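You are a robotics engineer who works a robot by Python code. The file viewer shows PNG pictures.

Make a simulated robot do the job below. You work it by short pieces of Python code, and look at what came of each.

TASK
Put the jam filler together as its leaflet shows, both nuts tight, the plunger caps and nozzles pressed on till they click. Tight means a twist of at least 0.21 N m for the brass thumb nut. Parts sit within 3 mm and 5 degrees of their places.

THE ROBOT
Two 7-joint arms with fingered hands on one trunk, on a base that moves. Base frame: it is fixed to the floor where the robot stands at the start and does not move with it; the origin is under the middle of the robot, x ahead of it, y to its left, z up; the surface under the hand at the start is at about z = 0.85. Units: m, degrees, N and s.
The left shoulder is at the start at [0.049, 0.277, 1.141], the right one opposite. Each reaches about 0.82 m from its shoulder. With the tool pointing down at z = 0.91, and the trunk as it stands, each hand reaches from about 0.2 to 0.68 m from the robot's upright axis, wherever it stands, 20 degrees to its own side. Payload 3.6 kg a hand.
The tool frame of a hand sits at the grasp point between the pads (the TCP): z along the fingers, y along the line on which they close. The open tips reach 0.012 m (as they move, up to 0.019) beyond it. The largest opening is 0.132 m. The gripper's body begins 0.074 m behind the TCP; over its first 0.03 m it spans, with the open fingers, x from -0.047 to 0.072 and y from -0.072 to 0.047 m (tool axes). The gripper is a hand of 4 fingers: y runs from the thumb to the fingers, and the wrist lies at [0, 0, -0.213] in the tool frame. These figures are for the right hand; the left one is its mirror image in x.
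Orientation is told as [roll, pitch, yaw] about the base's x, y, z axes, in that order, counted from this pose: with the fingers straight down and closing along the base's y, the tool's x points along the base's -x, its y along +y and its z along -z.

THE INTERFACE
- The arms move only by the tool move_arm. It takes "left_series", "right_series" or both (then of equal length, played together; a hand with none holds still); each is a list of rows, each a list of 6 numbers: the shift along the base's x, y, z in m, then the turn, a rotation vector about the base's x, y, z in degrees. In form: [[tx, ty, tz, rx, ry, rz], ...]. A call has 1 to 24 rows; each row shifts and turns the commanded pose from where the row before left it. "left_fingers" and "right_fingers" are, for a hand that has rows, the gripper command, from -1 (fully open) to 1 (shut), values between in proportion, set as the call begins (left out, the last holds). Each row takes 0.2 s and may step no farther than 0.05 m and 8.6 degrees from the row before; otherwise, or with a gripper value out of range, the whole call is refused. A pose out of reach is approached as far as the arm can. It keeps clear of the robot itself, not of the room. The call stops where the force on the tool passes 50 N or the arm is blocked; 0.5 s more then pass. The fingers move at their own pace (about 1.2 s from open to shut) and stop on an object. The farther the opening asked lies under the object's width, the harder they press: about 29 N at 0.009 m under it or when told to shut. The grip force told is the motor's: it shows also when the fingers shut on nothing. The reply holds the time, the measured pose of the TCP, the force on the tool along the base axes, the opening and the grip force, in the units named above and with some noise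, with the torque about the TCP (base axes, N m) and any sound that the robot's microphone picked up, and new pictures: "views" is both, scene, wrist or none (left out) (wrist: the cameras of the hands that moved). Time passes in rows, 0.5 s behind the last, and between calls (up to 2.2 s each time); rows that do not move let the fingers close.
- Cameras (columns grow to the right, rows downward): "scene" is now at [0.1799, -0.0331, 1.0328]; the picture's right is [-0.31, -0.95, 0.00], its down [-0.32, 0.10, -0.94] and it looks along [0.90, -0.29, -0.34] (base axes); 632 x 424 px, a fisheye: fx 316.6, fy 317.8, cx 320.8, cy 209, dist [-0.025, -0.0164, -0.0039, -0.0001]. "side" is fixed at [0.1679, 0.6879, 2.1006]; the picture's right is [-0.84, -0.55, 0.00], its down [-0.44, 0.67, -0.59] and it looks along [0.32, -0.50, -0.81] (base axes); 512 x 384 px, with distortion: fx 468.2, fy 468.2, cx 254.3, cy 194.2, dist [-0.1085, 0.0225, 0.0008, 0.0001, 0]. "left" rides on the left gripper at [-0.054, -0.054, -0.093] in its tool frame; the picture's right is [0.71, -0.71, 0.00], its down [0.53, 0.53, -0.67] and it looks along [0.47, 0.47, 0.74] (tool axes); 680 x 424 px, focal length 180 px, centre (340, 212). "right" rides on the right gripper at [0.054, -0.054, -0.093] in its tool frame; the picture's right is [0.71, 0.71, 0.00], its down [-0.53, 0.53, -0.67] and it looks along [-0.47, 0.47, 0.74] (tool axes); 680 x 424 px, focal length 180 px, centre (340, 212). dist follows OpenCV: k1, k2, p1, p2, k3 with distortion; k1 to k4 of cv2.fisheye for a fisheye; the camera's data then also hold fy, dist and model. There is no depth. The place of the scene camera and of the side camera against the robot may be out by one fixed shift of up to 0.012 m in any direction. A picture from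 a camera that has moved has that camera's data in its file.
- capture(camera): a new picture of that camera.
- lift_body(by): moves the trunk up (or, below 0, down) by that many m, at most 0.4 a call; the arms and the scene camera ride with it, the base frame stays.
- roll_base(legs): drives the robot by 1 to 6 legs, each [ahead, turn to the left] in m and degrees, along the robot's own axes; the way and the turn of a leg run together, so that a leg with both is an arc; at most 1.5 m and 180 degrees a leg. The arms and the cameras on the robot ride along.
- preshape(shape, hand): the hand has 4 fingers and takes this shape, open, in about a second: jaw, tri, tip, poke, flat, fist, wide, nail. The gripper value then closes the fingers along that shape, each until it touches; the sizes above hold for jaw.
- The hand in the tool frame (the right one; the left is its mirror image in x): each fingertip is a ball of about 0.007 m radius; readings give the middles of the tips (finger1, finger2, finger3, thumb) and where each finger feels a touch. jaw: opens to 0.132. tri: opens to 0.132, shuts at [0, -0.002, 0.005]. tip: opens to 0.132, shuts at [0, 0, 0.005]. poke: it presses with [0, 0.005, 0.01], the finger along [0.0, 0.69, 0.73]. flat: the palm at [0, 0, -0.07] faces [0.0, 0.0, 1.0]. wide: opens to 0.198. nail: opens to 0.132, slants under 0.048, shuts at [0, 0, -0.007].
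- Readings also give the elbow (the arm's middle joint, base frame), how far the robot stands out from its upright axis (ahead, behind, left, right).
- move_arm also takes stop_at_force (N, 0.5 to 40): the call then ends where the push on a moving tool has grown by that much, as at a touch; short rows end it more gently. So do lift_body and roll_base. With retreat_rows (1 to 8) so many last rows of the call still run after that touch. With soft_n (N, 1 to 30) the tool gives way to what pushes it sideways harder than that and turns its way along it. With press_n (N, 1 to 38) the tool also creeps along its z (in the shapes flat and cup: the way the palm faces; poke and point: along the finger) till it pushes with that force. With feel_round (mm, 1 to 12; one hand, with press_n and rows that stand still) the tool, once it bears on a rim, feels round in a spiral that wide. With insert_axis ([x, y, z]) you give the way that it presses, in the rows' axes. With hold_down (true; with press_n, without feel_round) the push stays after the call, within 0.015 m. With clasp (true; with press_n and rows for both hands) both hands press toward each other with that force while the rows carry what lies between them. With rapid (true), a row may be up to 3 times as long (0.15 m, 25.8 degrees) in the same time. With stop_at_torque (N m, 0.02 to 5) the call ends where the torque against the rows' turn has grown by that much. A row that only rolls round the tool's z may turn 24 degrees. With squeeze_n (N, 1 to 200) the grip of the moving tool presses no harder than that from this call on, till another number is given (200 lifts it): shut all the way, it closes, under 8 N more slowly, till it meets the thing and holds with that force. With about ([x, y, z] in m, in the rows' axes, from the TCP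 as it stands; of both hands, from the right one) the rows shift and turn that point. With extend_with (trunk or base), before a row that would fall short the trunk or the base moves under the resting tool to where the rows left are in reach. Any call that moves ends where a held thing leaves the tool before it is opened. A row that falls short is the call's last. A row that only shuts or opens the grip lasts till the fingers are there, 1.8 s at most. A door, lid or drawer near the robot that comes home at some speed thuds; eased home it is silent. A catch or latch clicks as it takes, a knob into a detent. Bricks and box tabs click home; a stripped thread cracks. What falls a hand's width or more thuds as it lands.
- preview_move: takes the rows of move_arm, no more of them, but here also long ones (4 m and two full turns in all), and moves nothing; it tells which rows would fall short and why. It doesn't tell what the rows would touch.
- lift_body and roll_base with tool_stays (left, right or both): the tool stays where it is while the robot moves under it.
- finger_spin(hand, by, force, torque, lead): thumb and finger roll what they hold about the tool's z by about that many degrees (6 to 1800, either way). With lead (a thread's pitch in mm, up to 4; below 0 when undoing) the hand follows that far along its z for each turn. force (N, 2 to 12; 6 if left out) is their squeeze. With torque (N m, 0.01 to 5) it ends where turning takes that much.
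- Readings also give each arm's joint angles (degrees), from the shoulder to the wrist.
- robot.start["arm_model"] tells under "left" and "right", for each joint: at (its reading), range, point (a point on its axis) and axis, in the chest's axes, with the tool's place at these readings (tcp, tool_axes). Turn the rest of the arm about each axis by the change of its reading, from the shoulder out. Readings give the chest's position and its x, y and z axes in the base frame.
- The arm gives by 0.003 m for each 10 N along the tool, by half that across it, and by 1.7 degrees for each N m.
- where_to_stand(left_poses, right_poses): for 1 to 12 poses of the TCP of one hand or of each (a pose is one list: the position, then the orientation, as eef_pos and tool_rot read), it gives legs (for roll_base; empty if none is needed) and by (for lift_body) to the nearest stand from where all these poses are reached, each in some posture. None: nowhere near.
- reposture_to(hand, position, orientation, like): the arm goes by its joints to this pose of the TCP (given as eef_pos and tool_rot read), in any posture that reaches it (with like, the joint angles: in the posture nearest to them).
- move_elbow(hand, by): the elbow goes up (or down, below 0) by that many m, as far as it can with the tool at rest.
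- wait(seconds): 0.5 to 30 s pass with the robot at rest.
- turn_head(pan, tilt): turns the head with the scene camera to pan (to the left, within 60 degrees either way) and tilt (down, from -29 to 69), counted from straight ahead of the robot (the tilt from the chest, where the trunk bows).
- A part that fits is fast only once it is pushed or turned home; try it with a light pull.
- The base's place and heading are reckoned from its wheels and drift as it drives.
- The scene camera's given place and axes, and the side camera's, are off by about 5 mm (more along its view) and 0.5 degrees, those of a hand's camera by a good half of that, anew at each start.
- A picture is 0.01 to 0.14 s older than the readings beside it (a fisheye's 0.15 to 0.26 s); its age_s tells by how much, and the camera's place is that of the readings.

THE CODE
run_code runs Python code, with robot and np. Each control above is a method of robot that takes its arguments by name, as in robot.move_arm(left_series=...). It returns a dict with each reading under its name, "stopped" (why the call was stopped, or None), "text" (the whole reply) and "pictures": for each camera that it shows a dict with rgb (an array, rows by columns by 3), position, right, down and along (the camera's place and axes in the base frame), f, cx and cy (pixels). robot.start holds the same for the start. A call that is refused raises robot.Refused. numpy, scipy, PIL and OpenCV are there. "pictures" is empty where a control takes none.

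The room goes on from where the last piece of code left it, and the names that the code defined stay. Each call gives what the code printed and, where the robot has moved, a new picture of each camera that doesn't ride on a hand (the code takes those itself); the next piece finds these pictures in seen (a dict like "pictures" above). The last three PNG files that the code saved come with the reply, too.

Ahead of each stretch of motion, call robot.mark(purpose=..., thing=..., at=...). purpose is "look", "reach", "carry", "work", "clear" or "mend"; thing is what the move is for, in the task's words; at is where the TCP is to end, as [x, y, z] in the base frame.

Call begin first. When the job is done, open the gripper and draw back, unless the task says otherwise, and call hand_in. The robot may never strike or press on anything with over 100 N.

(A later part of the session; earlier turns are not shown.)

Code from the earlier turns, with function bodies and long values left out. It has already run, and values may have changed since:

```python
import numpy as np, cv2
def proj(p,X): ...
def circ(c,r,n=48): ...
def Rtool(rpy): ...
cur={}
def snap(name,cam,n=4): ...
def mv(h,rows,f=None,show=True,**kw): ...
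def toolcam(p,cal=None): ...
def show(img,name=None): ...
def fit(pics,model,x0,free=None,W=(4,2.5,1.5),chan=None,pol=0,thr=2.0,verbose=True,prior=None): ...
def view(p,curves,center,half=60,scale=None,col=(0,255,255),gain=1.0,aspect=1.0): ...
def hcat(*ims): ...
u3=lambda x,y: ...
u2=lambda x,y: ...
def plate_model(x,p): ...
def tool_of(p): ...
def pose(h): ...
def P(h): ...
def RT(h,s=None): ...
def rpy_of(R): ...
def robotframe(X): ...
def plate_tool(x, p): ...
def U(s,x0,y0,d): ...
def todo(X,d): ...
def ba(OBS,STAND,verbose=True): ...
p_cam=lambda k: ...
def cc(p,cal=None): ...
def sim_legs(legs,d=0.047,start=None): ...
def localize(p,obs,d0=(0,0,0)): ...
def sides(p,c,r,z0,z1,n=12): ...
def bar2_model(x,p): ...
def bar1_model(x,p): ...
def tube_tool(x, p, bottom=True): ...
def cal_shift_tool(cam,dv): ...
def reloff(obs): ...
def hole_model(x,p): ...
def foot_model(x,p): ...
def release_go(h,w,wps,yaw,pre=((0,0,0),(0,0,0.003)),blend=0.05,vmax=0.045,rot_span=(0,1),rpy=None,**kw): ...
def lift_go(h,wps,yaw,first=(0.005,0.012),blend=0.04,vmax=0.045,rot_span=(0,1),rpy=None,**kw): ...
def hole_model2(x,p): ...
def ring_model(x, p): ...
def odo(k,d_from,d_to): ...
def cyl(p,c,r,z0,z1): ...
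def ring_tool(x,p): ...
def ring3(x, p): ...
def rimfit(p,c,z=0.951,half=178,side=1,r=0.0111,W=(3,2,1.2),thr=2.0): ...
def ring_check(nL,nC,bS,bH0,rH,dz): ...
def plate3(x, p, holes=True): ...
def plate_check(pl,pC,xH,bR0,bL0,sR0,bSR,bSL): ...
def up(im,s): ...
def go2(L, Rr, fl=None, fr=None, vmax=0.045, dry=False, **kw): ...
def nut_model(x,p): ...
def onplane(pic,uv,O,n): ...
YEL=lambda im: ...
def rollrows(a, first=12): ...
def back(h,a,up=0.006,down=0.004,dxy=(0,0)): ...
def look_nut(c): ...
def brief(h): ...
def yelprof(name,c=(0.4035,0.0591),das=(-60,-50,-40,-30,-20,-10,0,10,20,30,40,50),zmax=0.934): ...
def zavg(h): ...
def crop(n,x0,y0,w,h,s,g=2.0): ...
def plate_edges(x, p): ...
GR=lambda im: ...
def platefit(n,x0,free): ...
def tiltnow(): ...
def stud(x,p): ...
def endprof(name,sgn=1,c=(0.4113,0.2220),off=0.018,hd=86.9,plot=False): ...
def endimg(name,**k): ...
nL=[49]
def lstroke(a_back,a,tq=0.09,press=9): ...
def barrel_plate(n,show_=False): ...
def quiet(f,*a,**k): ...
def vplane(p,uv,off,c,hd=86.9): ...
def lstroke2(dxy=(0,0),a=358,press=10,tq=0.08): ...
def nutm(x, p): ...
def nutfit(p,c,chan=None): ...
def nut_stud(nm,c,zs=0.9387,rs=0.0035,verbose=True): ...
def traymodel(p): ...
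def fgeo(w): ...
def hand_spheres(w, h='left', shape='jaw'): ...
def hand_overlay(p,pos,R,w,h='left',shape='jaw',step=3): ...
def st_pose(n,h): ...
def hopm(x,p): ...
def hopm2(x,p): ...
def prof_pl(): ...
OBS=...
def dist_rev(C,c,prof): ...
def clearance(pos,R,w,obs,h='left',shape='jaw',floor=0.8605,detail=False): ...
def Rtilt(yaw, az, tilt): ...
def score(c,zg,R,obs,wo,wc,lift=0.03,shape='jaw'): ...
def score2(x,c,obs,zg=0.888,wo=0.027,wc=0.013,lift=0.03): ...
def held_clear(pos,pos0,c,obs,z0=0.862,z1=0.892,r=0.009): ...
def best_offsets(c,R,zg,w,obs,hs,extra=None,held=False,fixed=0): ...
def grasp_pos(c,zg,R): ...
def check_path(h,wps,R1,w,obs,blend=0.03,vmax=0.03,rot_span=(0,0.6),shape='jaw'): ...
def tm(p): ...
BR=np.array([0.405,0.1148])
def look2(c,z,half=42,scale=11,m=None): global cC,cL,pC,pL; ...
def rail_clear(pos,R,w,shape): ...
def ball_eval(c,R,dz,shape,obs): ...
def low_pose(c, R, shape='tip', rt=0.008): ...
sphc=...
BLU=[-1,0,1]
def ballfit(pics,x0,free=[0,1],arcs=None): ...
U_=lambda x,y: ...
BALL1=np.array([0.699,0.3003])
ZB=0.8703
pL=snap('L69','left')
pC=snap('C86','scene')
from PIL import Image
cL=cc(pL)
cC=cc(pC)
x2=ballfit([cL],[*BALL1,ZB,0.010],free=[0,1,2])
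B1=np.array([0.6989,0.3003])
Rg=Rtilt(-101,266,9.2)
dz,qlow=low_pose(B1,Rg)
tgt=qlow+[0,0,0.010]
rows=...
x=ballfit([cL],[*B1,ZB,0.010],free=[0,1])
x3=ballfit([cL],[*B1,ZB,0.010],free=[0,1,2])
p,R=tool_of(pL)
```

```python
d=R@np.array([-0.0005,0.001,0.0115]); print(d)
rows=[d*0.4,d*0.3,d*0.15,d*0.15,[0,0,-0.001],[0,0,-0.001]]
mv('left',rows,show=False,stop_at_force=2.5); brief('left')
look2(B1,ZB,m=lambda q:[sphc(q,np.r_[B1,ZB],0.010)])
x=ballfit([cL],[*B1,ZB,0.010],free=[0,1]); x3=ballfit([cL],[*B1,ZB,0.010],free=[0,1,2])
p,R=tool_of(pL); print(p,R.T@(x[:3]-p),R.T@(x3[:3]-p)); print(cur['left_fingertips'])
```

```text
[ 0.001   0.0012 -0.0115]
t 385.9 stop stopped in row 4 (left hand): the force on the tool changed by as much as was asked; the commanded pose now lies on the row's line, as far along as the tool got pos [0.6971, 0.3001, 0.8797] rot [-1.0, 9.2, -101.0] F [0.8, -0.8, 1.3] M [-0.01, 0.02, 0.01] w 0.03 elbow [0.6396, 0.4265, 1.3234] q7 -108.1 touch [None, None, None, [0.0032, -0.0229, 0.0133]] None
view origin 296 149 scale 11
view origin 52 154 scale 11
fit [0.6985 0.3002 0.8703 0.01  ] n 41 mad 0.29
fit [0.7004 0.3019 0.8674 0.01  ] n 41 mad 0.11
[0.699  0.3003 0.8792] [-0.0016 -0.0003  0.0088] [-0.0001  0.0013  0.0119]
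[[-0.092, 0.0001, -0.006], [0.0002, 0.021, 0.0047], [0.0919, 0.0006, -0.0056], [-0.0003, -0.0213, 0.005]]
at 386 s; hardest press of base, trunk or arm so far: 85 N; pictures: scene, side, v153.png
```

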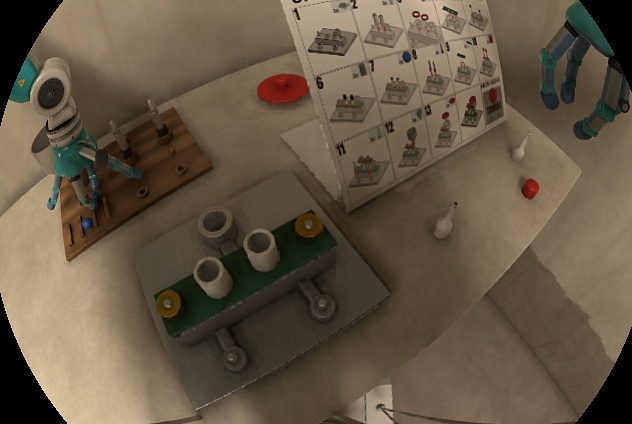

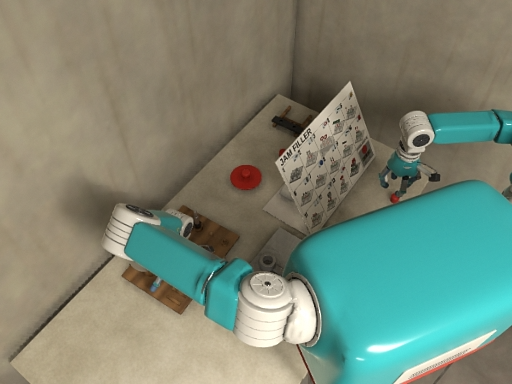

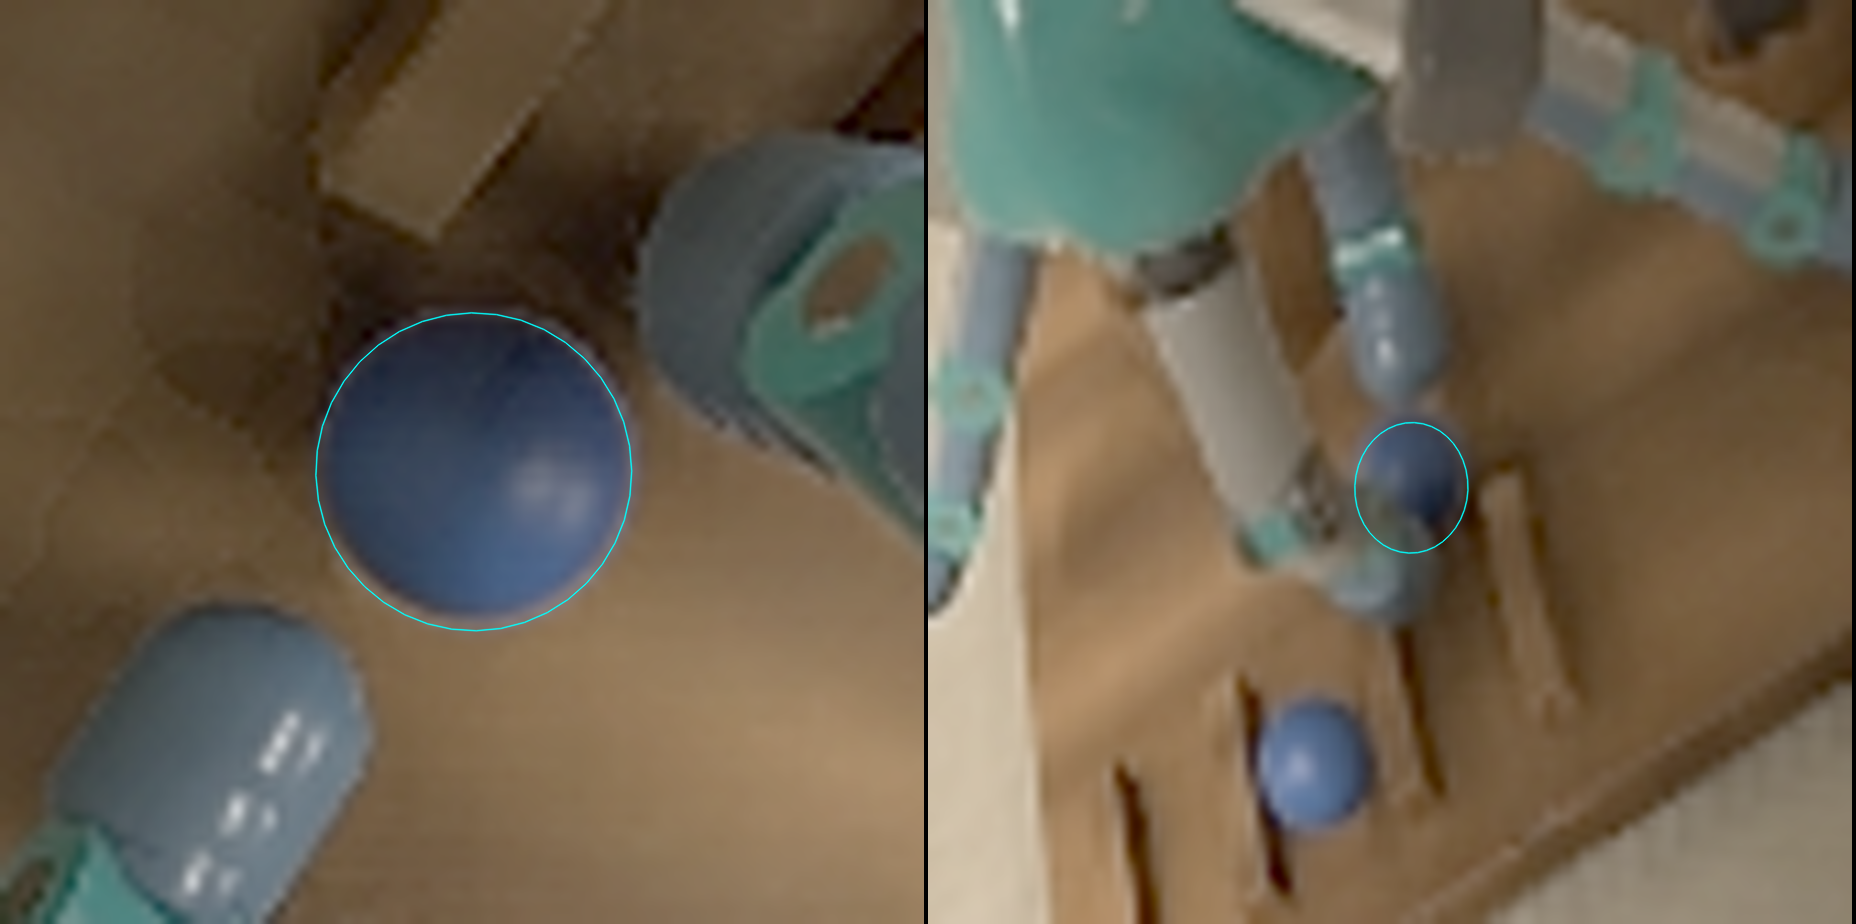

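```python
print(fgeo(0.02),fgeo(0.03)); print(OBS['peg3'])
pg=OBS['peg3'][0]
show(hcat(view(cL,cyl(cL,pg,0.004,0.8605,0.87),[*pg,0.865],half=70,scale=6,gain=1.8),view(cC,cyl(cC,pg+[0.003,-0.002],0.004,0.8605,0.87),[*pg,0.865],half=35,scale=12,gain=1.8)))
Image.fromarray((255*(pL['rgb']/255.)**(1/1.6)).astype(np.uint8)).resize((1360,848),Image.LANCZOS).save('a.png')
```

```text
[ 0.0307 -0.0081  0.0424 -0.0327  0.027  -0.0131  0.0443 -0.0343] [ 0.0353 -0.0085  0.046  -0.0336  0.0314 -0.0136  0.0479 -0.0352]
(array([0.697, 0.214]), [(0.0045, 0.85), (0.0045, 0.874), (0, 0.874)])
view origin 121 46 scale 6
view origin 101 139 scale 12
at 386 s; hardest press of base, trunk or arm so far: 85 N; pictures: v154.png, a.png
```

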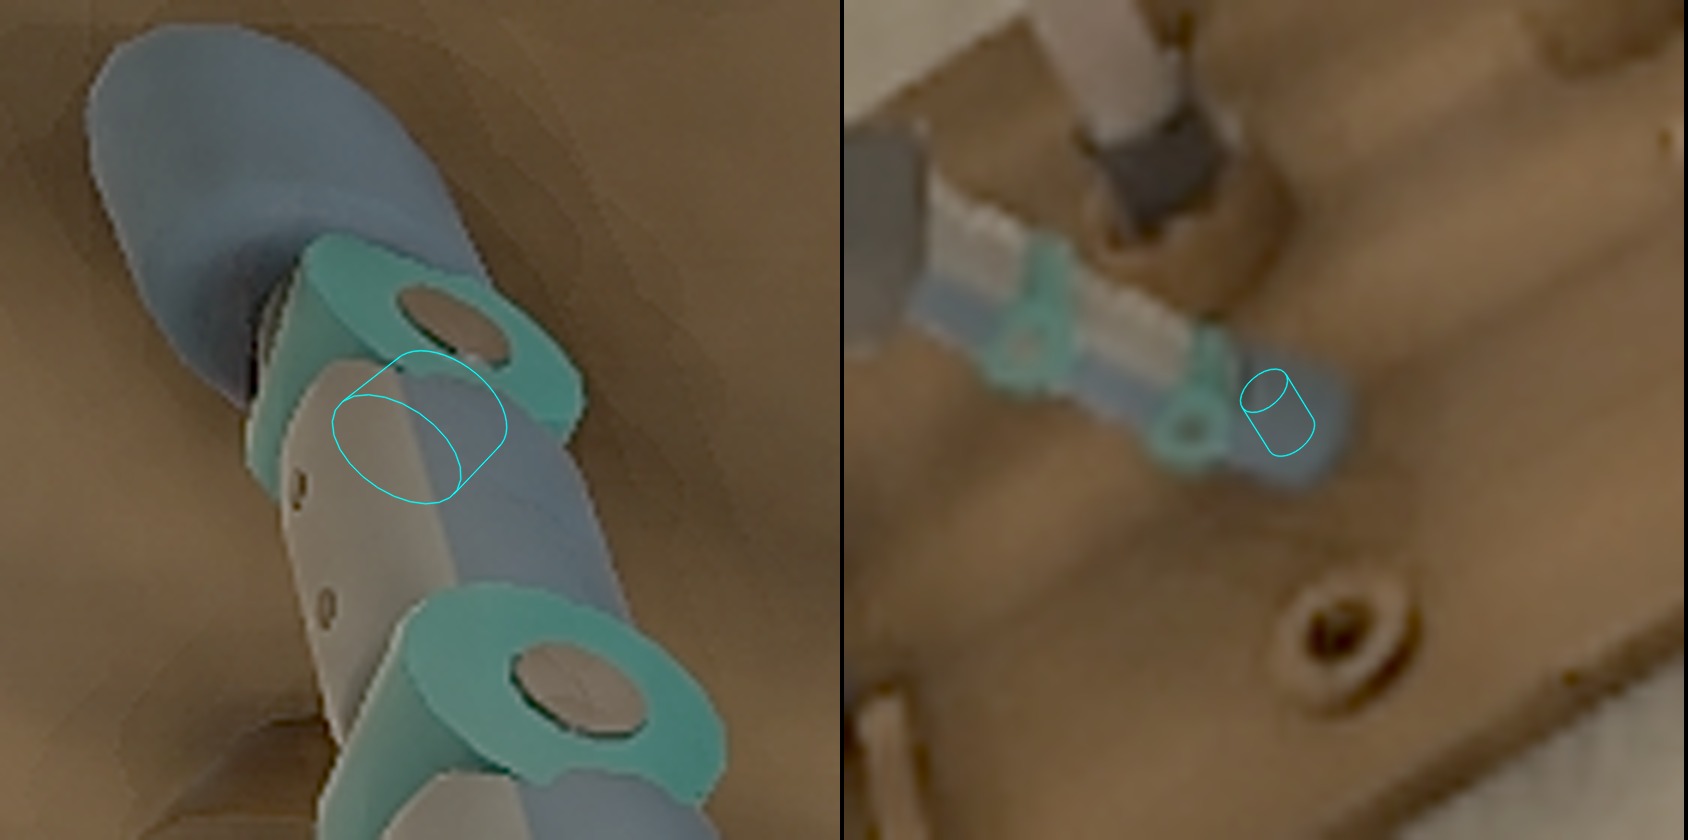

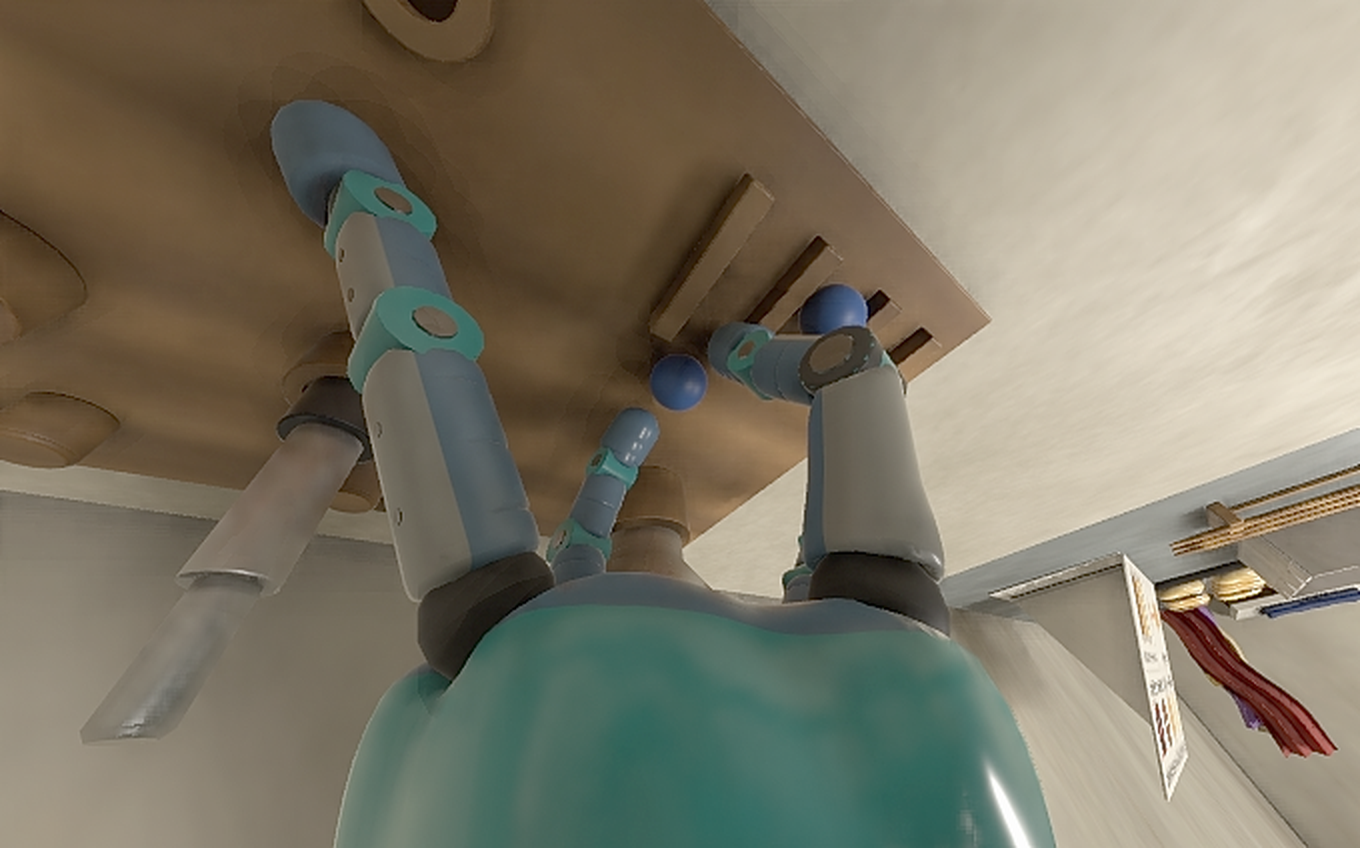

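```python
rows=[[0.0003,-0.0013,-0.0003,0,0,2.5],[0,0,-0.001],[0,0,-0.001],[0,0,-0.001],[0,0,-0.001],[0,0,-0.0007]]
mv('left',rows,show=False,stop_at_force=2.5); brief('left')
look2(B1,ZB,m=lambda q:[sphc(q,np.r_[B1,ZB],0.010)])
x=ballfit([cL],[*B1,ZB,0.010],free=[0,1]); x3=ballfit([cL],[*B1,ZB,0.010],free=[0,1,2])
p,R=tool_of(pL); print(p,R.T@(x[:3]-p),R.T@(x3[:3]-p)); print(cur['left_fingertips'])
```

```text
t 387.4 stop None pos [0.6977, 0.2979, 0.8754] rot [-1.0, 9.3, -98.8] F [-0.6, -0.4, -0.4] M [-0.04, 0.01, 0.01] w 0.0301 elbow [0.6332, 0.4268, 1.3197] q7 -107.2 touch [[-0.0939, 0.0003, -0.0002], None, None, None] None
view origin 300 153 scale 11
view origin 52 154 scale 11
fit [0.6988 0.3004 0.8703 0.01  ] n 41 mad 0.27
fit [0.7006 0.3021 0.8677 0.01  ] n 41 mad 0.12
[0.7001 0.2981 0.875 ] [ 0.0013 -0.0016  0.005 ] [ 0.0029 -0.      0.0079]
[[-0.0926, -0.0001, -0.006], [0.0002, 0.021, 0.0047], [0.0919, 0.0006, -0.0056], [-0.0001, -0.0226, 0.0051]]
at 387 s; hardest press of base, trunk or arm so far: 85 N; pictures: scene, side, v155.png
```

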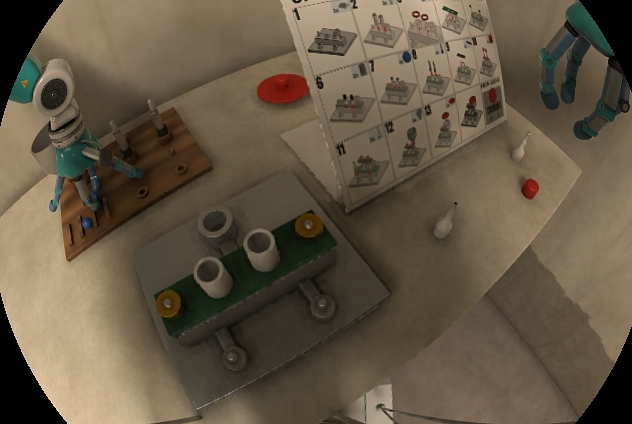

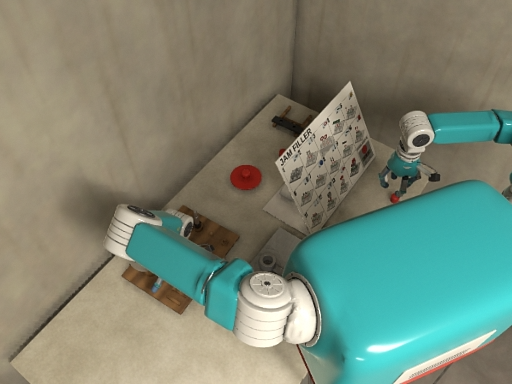

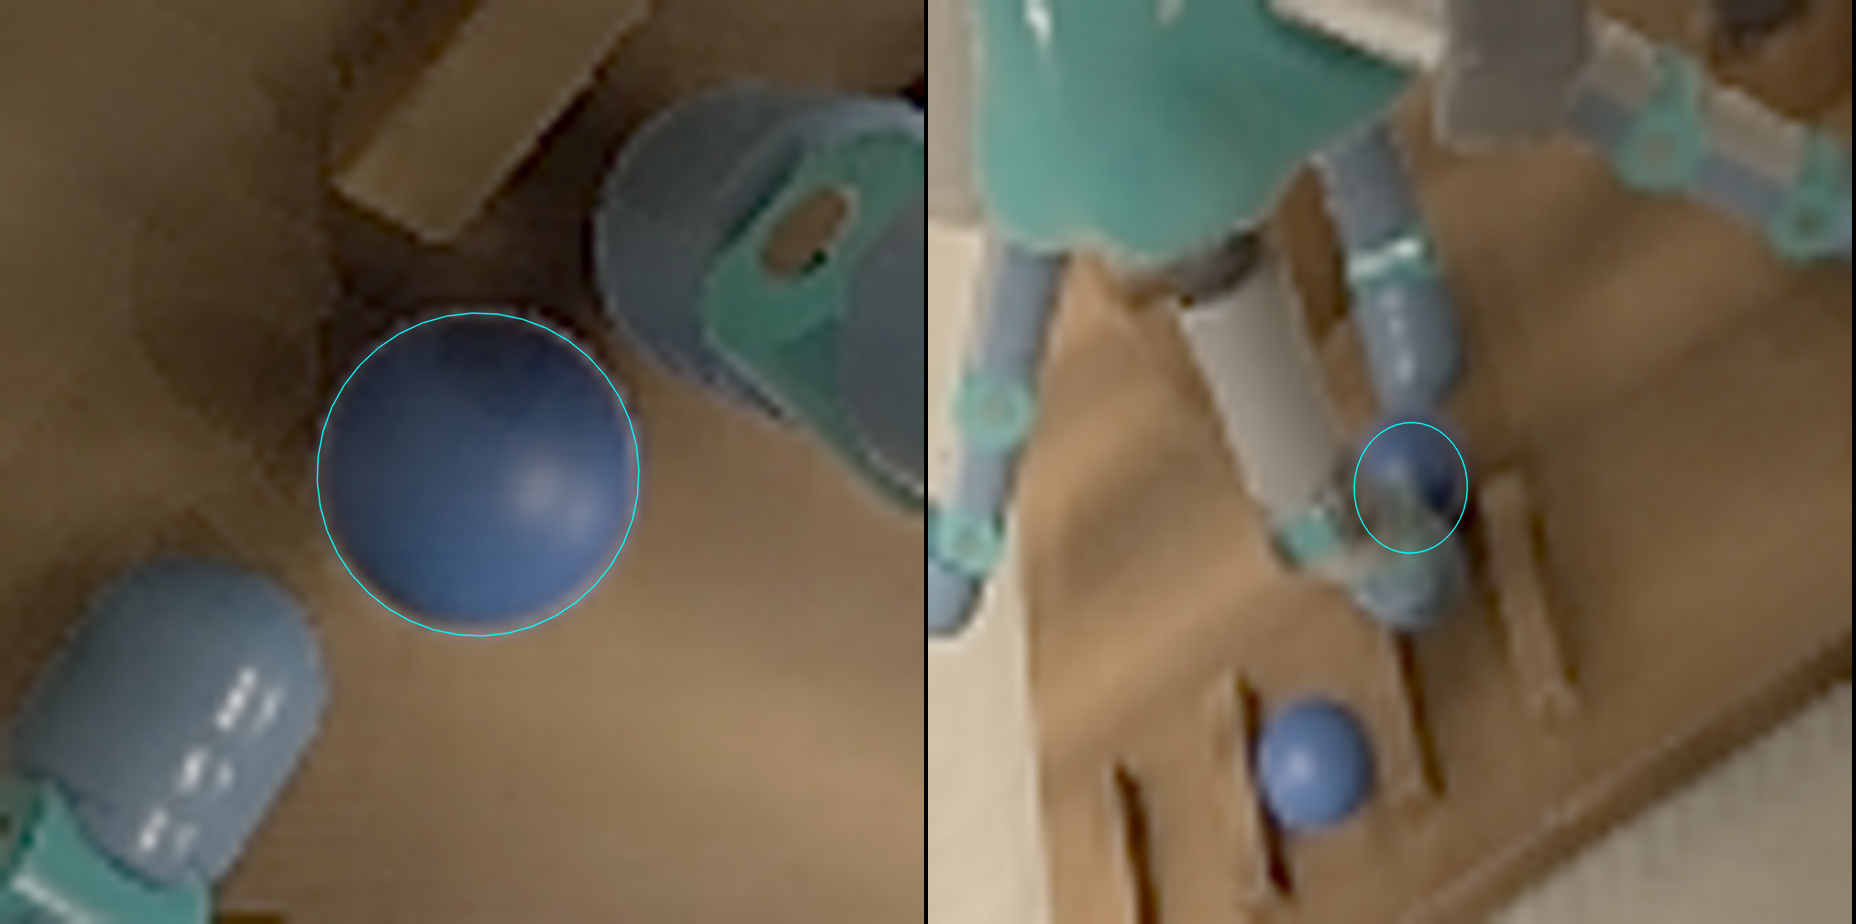

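```python
mv('left',[[0.0,0.0014,0,-0.4,0,1.0],[0,0,0]],show=False); brief('left')
nL[0]+=1; pL=snap('L%d'%nL[0],'left'); cL=cc(pL)
x=ballfit([cL],[*B1,ZB,0.0098],free=[0,1]); x3=ballfit([cL],[*B1,ZB,0.010],free=[0,1,2])
p,R=tool_of(pL); print(p,R.T@(x[:3]-p),R.T@(x3[:3]-p)); print(cur['left_fingertips'])
look2(B1,ZB,m=lambda q:[])
```

```text
t 388.2 stop None pos [0.6988, 0.2996, 0.8735] rot [-0.9, 9.1, -97.4] F [0.2, -1.0, -0.3] M [0.03, 0.02, 0.03] w 0.0301 elbow [0.6375, 0.4259, 1.3198] q7 -106.2 touch [None, None, None, [0.0066, -0.0226, 0.007]] None
fit [0.6963 0.3001 0.8703 0.0098] n 41 mad 0.12
fit [0.6984 0.3023 0.8671 0.01  ] n 41 mad 0.12
[0.6983 0.2997 0.8739] [-0.0004 -0.002   0.0036] [ 0.0015 -0.0001  0.0071]
[[-0.0937, 0.0002, -0.0087], [0.0002, 0.021, 0.0047], [0.0919, 0.0006, -0.0056], [-0.0001, -0.0226, 0.0051]]
view origin 297 155 scale 11
view origin 52 154 scale 11
at 388 s; hardest press of base, trunk or arm so far: 85 N; pictures: scene, side, v156.png
```

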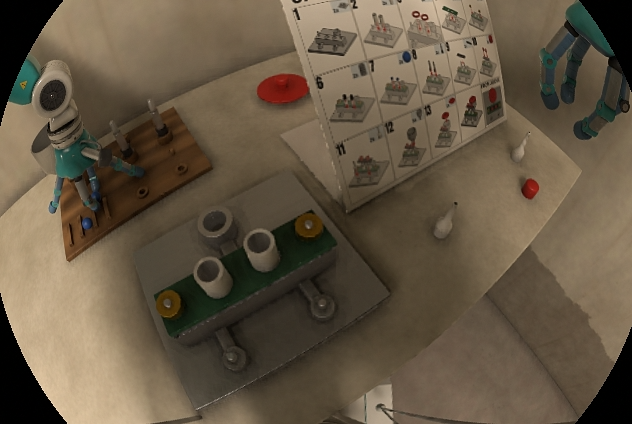

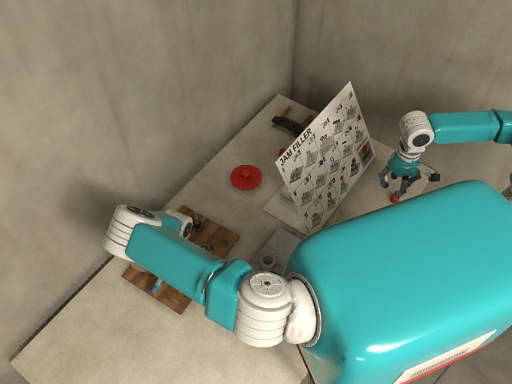

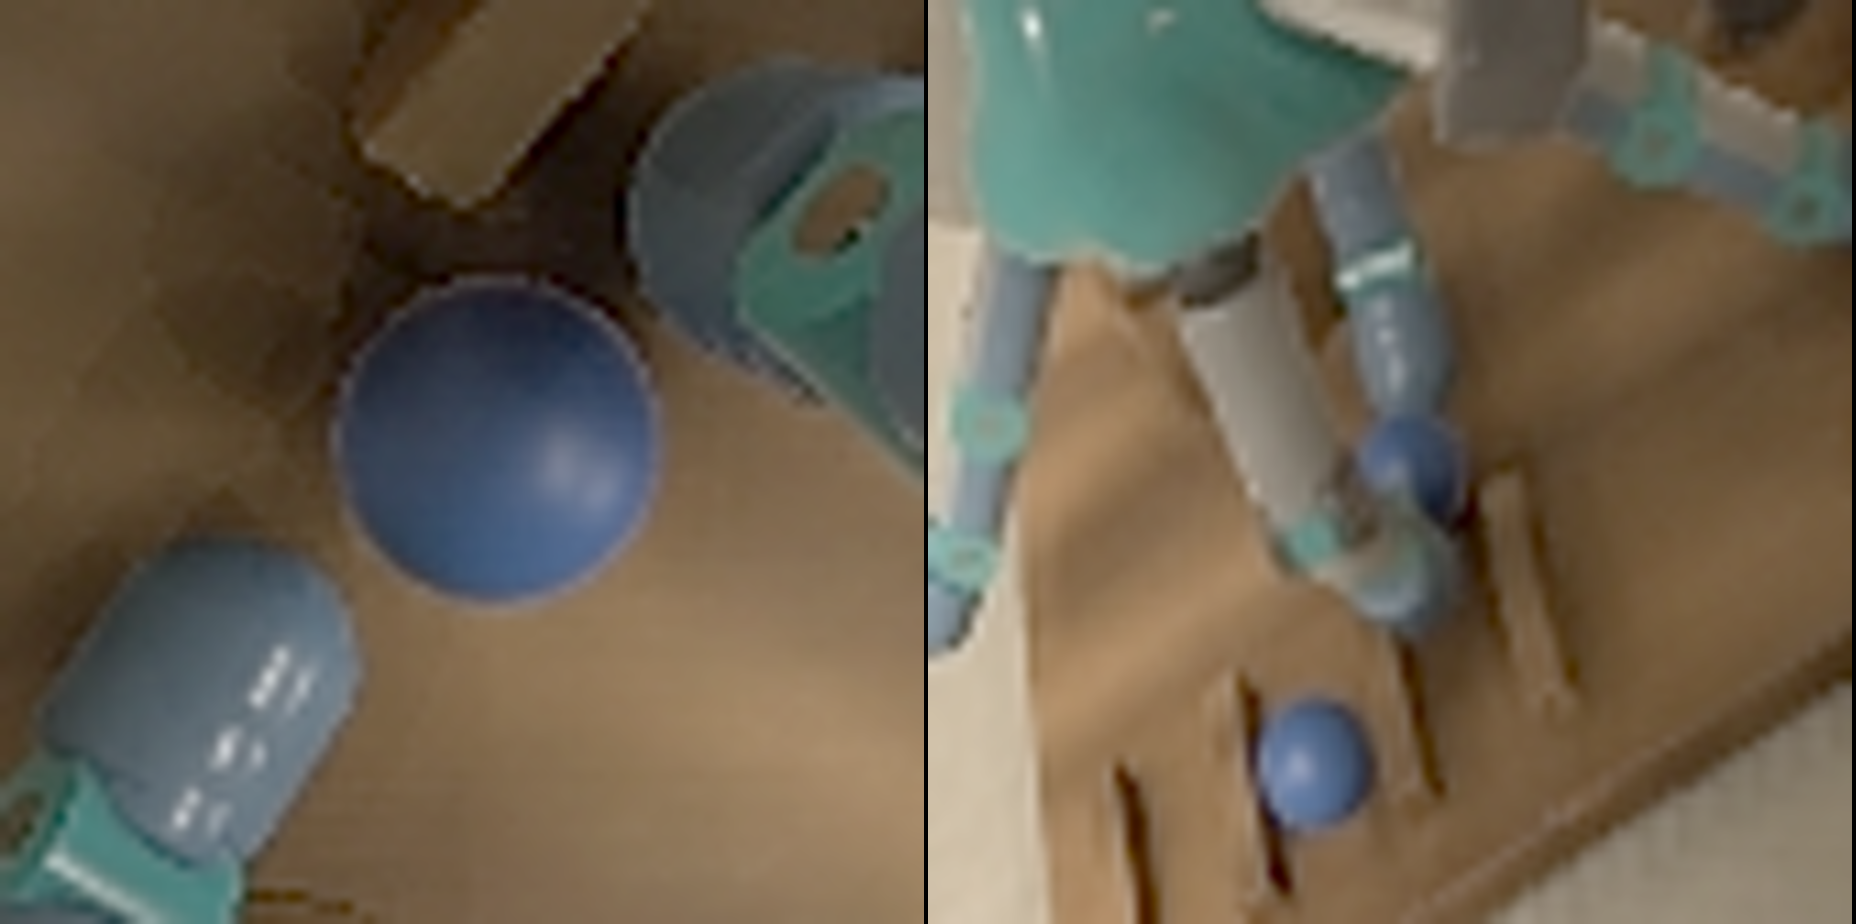

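```python
mv('left',[[0,0,0]]*3,f=1.0,show=False,squeeze_n=4); brief('left'); print(cur['left_fingertips'],cur['left_grip_force'])
look2(B1,ZB,m=lambda q:[])
x3=ballfit([cL],[*B1,ZB,0.0098],free=[0,1,2]); p,R=tool_of(pL); print(p,R.T@(x3[:3]-p))
```

```text
t 389.7 stop None pos [0.6987, 0.2996, 0.8739] rot [-0.9, 8.8, -97.6] F [-0.2, 0.1, -0.2] M [-0.09, -0.05, -0.05] w 0.0138 elbow [0.6356, 0.4254, 1.3212] q7 -106.2 touch [[-0.0896, 0.0017, -0.0016], [-0.0001, 0.0109, 0.0043], None, [-0.0008, -0.0085, 0.0048]] None
[[-0.0901, 0.0, -0.005], [0.0006, 0.0155, 0.0061], [0.0892, 0.0001, -0.0036], [-0.0005, -0.0141, 0.0062]] 3.8
view origin 300 152 scale 11
view origin 52 154 scale 11
fit [0.7037 0.3006 0.868  0.0098] n 37 mad 0.24
[0.7011 0.2993 0.8745] [0.0005 0.0025 0.0066]
at 390 s; hardest press of base, trunk or arm so far: 85 N; pictures: scene, side, v157.png
```

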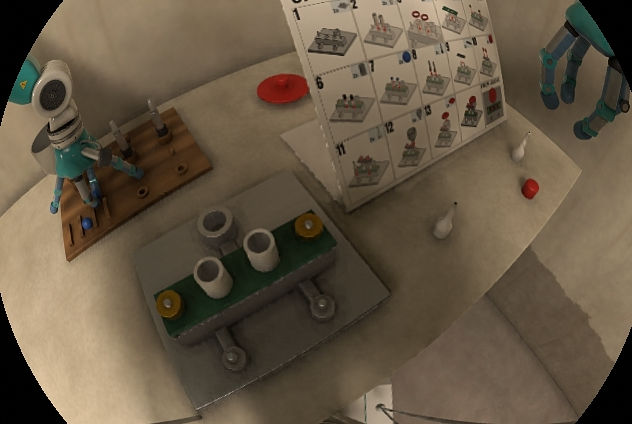

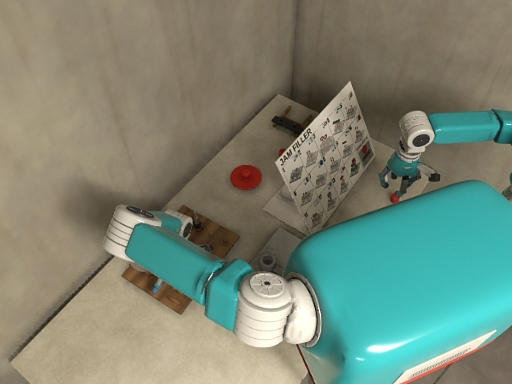

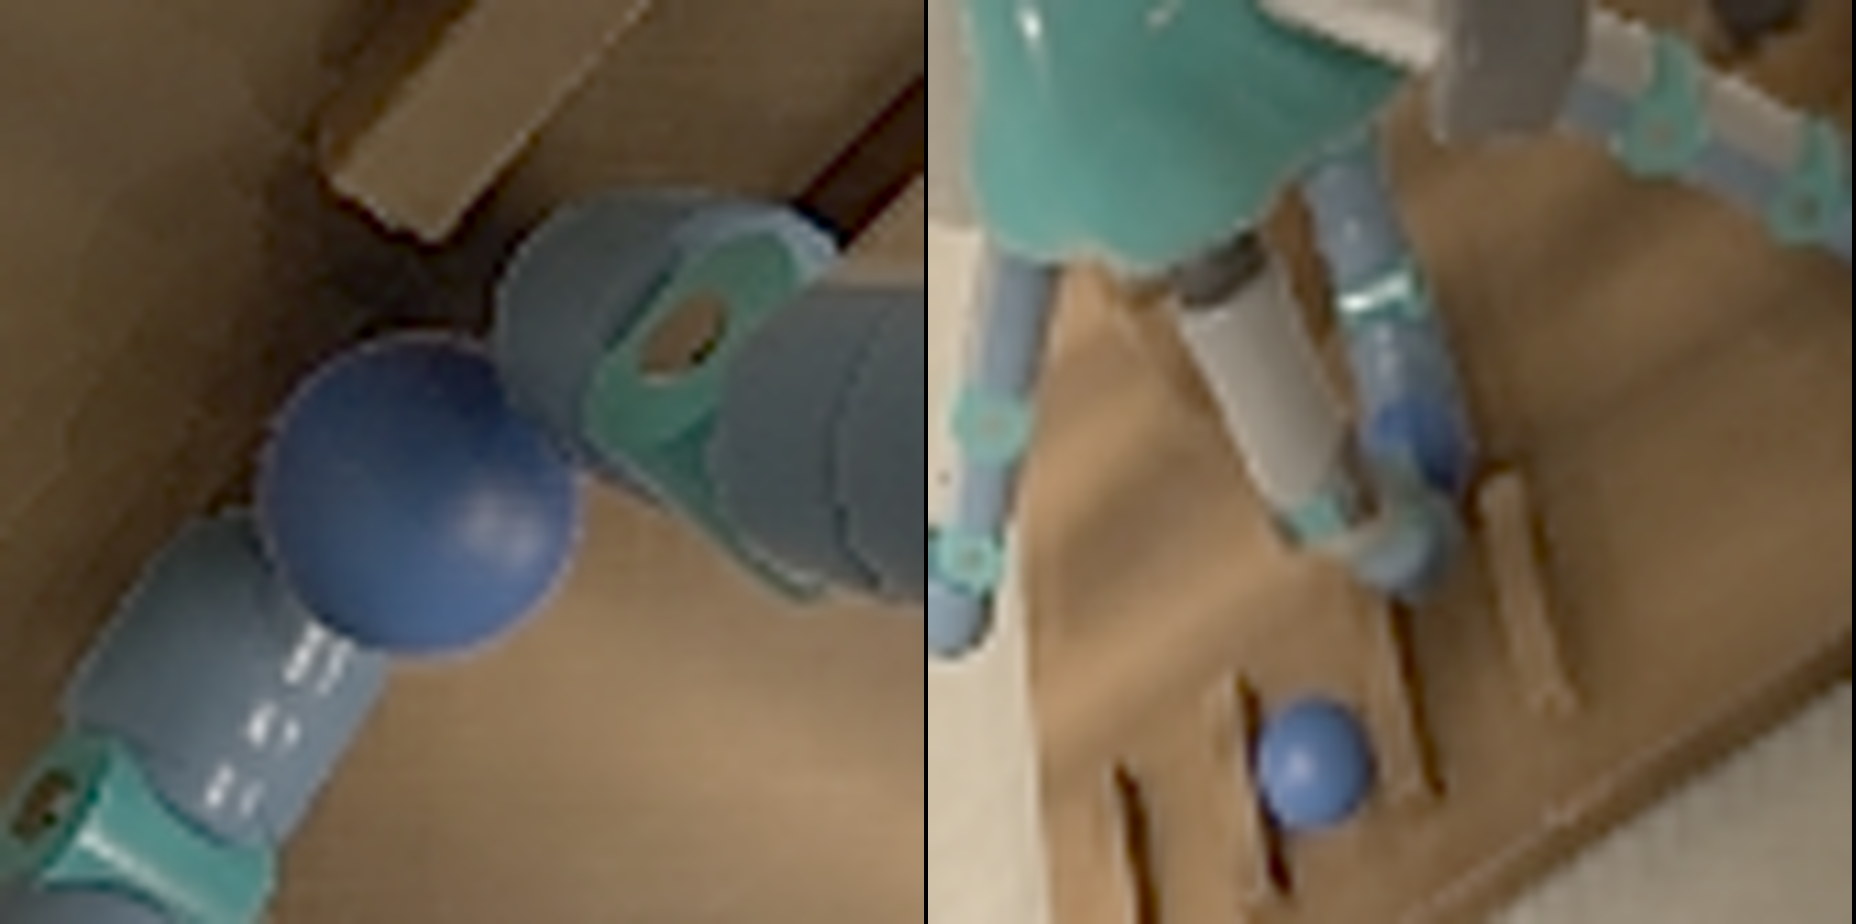

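```python
def ball_in_hand(tag=''):
    global pL,cL
    nL[0]+=1; pL=snap('L%d'%nL[0],'left'); cL=cc(pL); p,R=tool_of(pL)
    x0=p+R@np.array([0.0005,0.002,0.0055])
    x3=fit([cL],lambda x,q:[sphc(q,x[:3],0.0098)],x0,free=[0,1,2],W=(4,2.5,1.5),chan=BLU,verbose=False)
    uv=proj(cL,x3)[0]
    print(tag,'ball in tool',R.T@(x3-p),'px',uv,'touch',cur.get('left_touch'),'w',cur['left_gripper_width']); return uv
ball_in_hand('before')
robot.mark(purpose='carry',thing='first blue ball',at=[BR[0],BR[1],0.965])
mv('left',[[-0.0005,0,0.004],[-0.003,0,0.006]],show=False); brief('left')
ball_in_hand('after')
show(view(cL,[],P('left'),half=45,scale=10,gain=1.8))
```

```text
before ball in tool [-0.0001  0.0019  0.0056] px [338.1193 196.8748] touch [[-0.0896, 0.0017, -0.0016], [-0.0001, 0.0109, 0.0043], None, [-0.0008, -0.0085, 0.0048]] w 0.0138
t 390.6 stop None pos [0.6948, 0.2999, 0.8849] rot [-0.8, 9.0, -97.4] F [0.5, -0.5, -0.4] M [-0.01, 0.0, -0.01] w 0.0138 elbow [0.6401, 0.4293, 1.3302] q7 -104.6 touch [None, [-0.0015, 0.0108, 0.0051], None, [-0.0006, -0.0087, 0.005]] None
after ball in tool [-0.0007  0.0014  0.0048] px [338.0424 196.6708] touch [None, [-0.0015, 0.0108, 0.0051], None, [-0.0006, -0.0087, 0.005]] w 0.0138
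view origin 295 155 scale 10
at 391 s; hardest press of base, trunk or arm so far: 85 N; pictures: scene, side, v158.png
```

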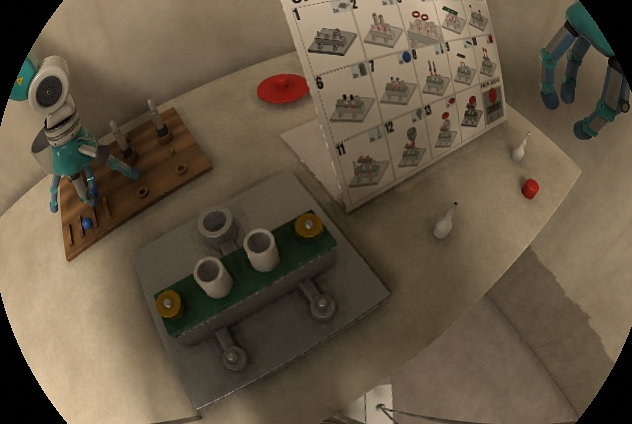

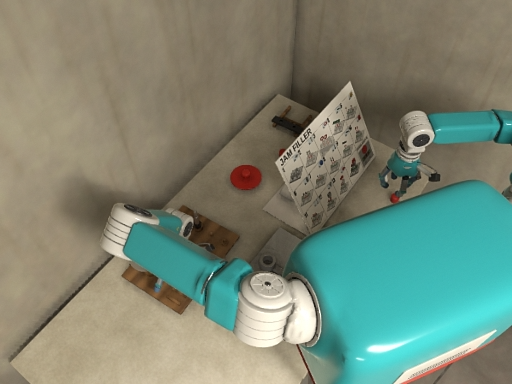

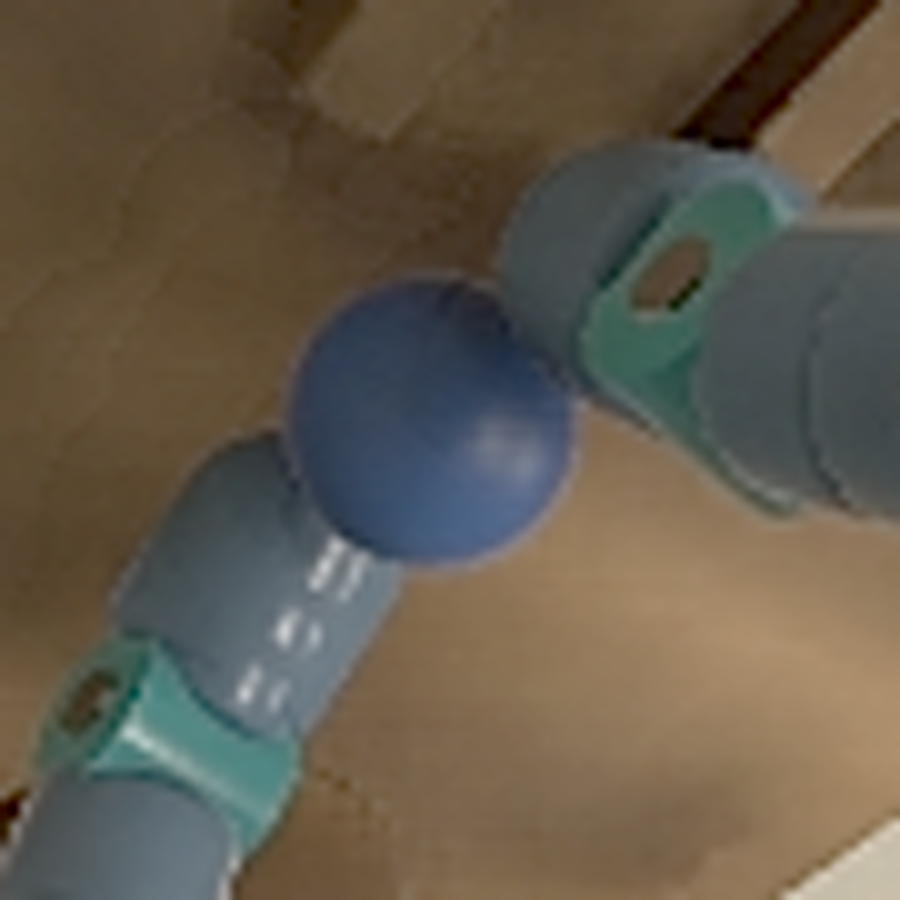

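```python
R1=Rtool([0,0,-48]); off=R1@np.array([-0.0006,0.0012,0.005])
tgt=np.array([BR[0],BR[1],0.951+0.018])-off; print(tgt)
wps=[[0.665,0.297,0.925],[0.58,0.245,0.995],[0.43,0.13,0.995],tgt]
rows=check_path('left',wps,R1,0.016,['hop','pl1','pl2','peg1','peg3'],blend=0.04,vmax=0.035,rot_span=(0.15,0.9),shape='tip')
print(robot.preview_move(left_series=rows)['text'])
mv('left',rows,show=False); brief('left')
ball_in_hand('over')
look2(BR,0.951,m=lambda q:[circ([BR[0],BR[1],0.951],0.015,40),circ([BR[0],BR[1],0.951],0.011,40)])
```

```text
[0.4037 0.1144 0.974 ]
rows 14 min clearance 5.3 [np.float64(5.3), np.float64(7.3), np.float64(11.9), np.float64(16.7), np.float64(27.1), np.float64(38.1), np.float64(49.8), np.float64(61.6), np.float64(73.8), np.float64(86.4), np.float64(100.6), np.float64(112.9), np.float64(116.5), np.float64(120.0), np.float64(120.3), np.float64(120.6), np.float64(120.5), np.float64(120.6), np.float64(120.6), np.float64(120.6), np.float64(120.4), np.float64(120.3), np.float64(117.4), np.float64(114.5), np.float64(110.1), np.float64(105.6), np.float64(102.7), np.float64(99.7)]
every row is in reach
left fingertips at the last pose, as now bent (base frame): [[0.463, 0.049, 0.976], [0.416, 0.124, 0.968], [0.349, 0.176, 0.973], [0.394, 0.104, 0.968]]
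t 393.8 stop None pos [0.4048, 0.1136, 0.972] rot [-0.1, 0.0, -48.0] F [0.3, 0.3, -0.3] M [-0.02, -0.02, -0.01] w 0.0139 elbow [0.5897, 0.2755, 1.3392] q7 7.9 touch [None, [-0.0007, 0.0108, 0.0051], None, [-0.0005, -0.0093, 0.0051]] None
over ball in tool [-0.0011  0.0016  0.0046] px [337.3703 196.7096] touch [None, [-0.0007, 0.0108, 0.0051], None, [-0.0005, -0.0093, 0.0051]] w 0.0139
view origin 295 140 scale 11
view origin 215 202 scale 11
at 394 s; hardest press of base, trunk or arm so far: 85 N; pictures: scene, side, v159.png
```

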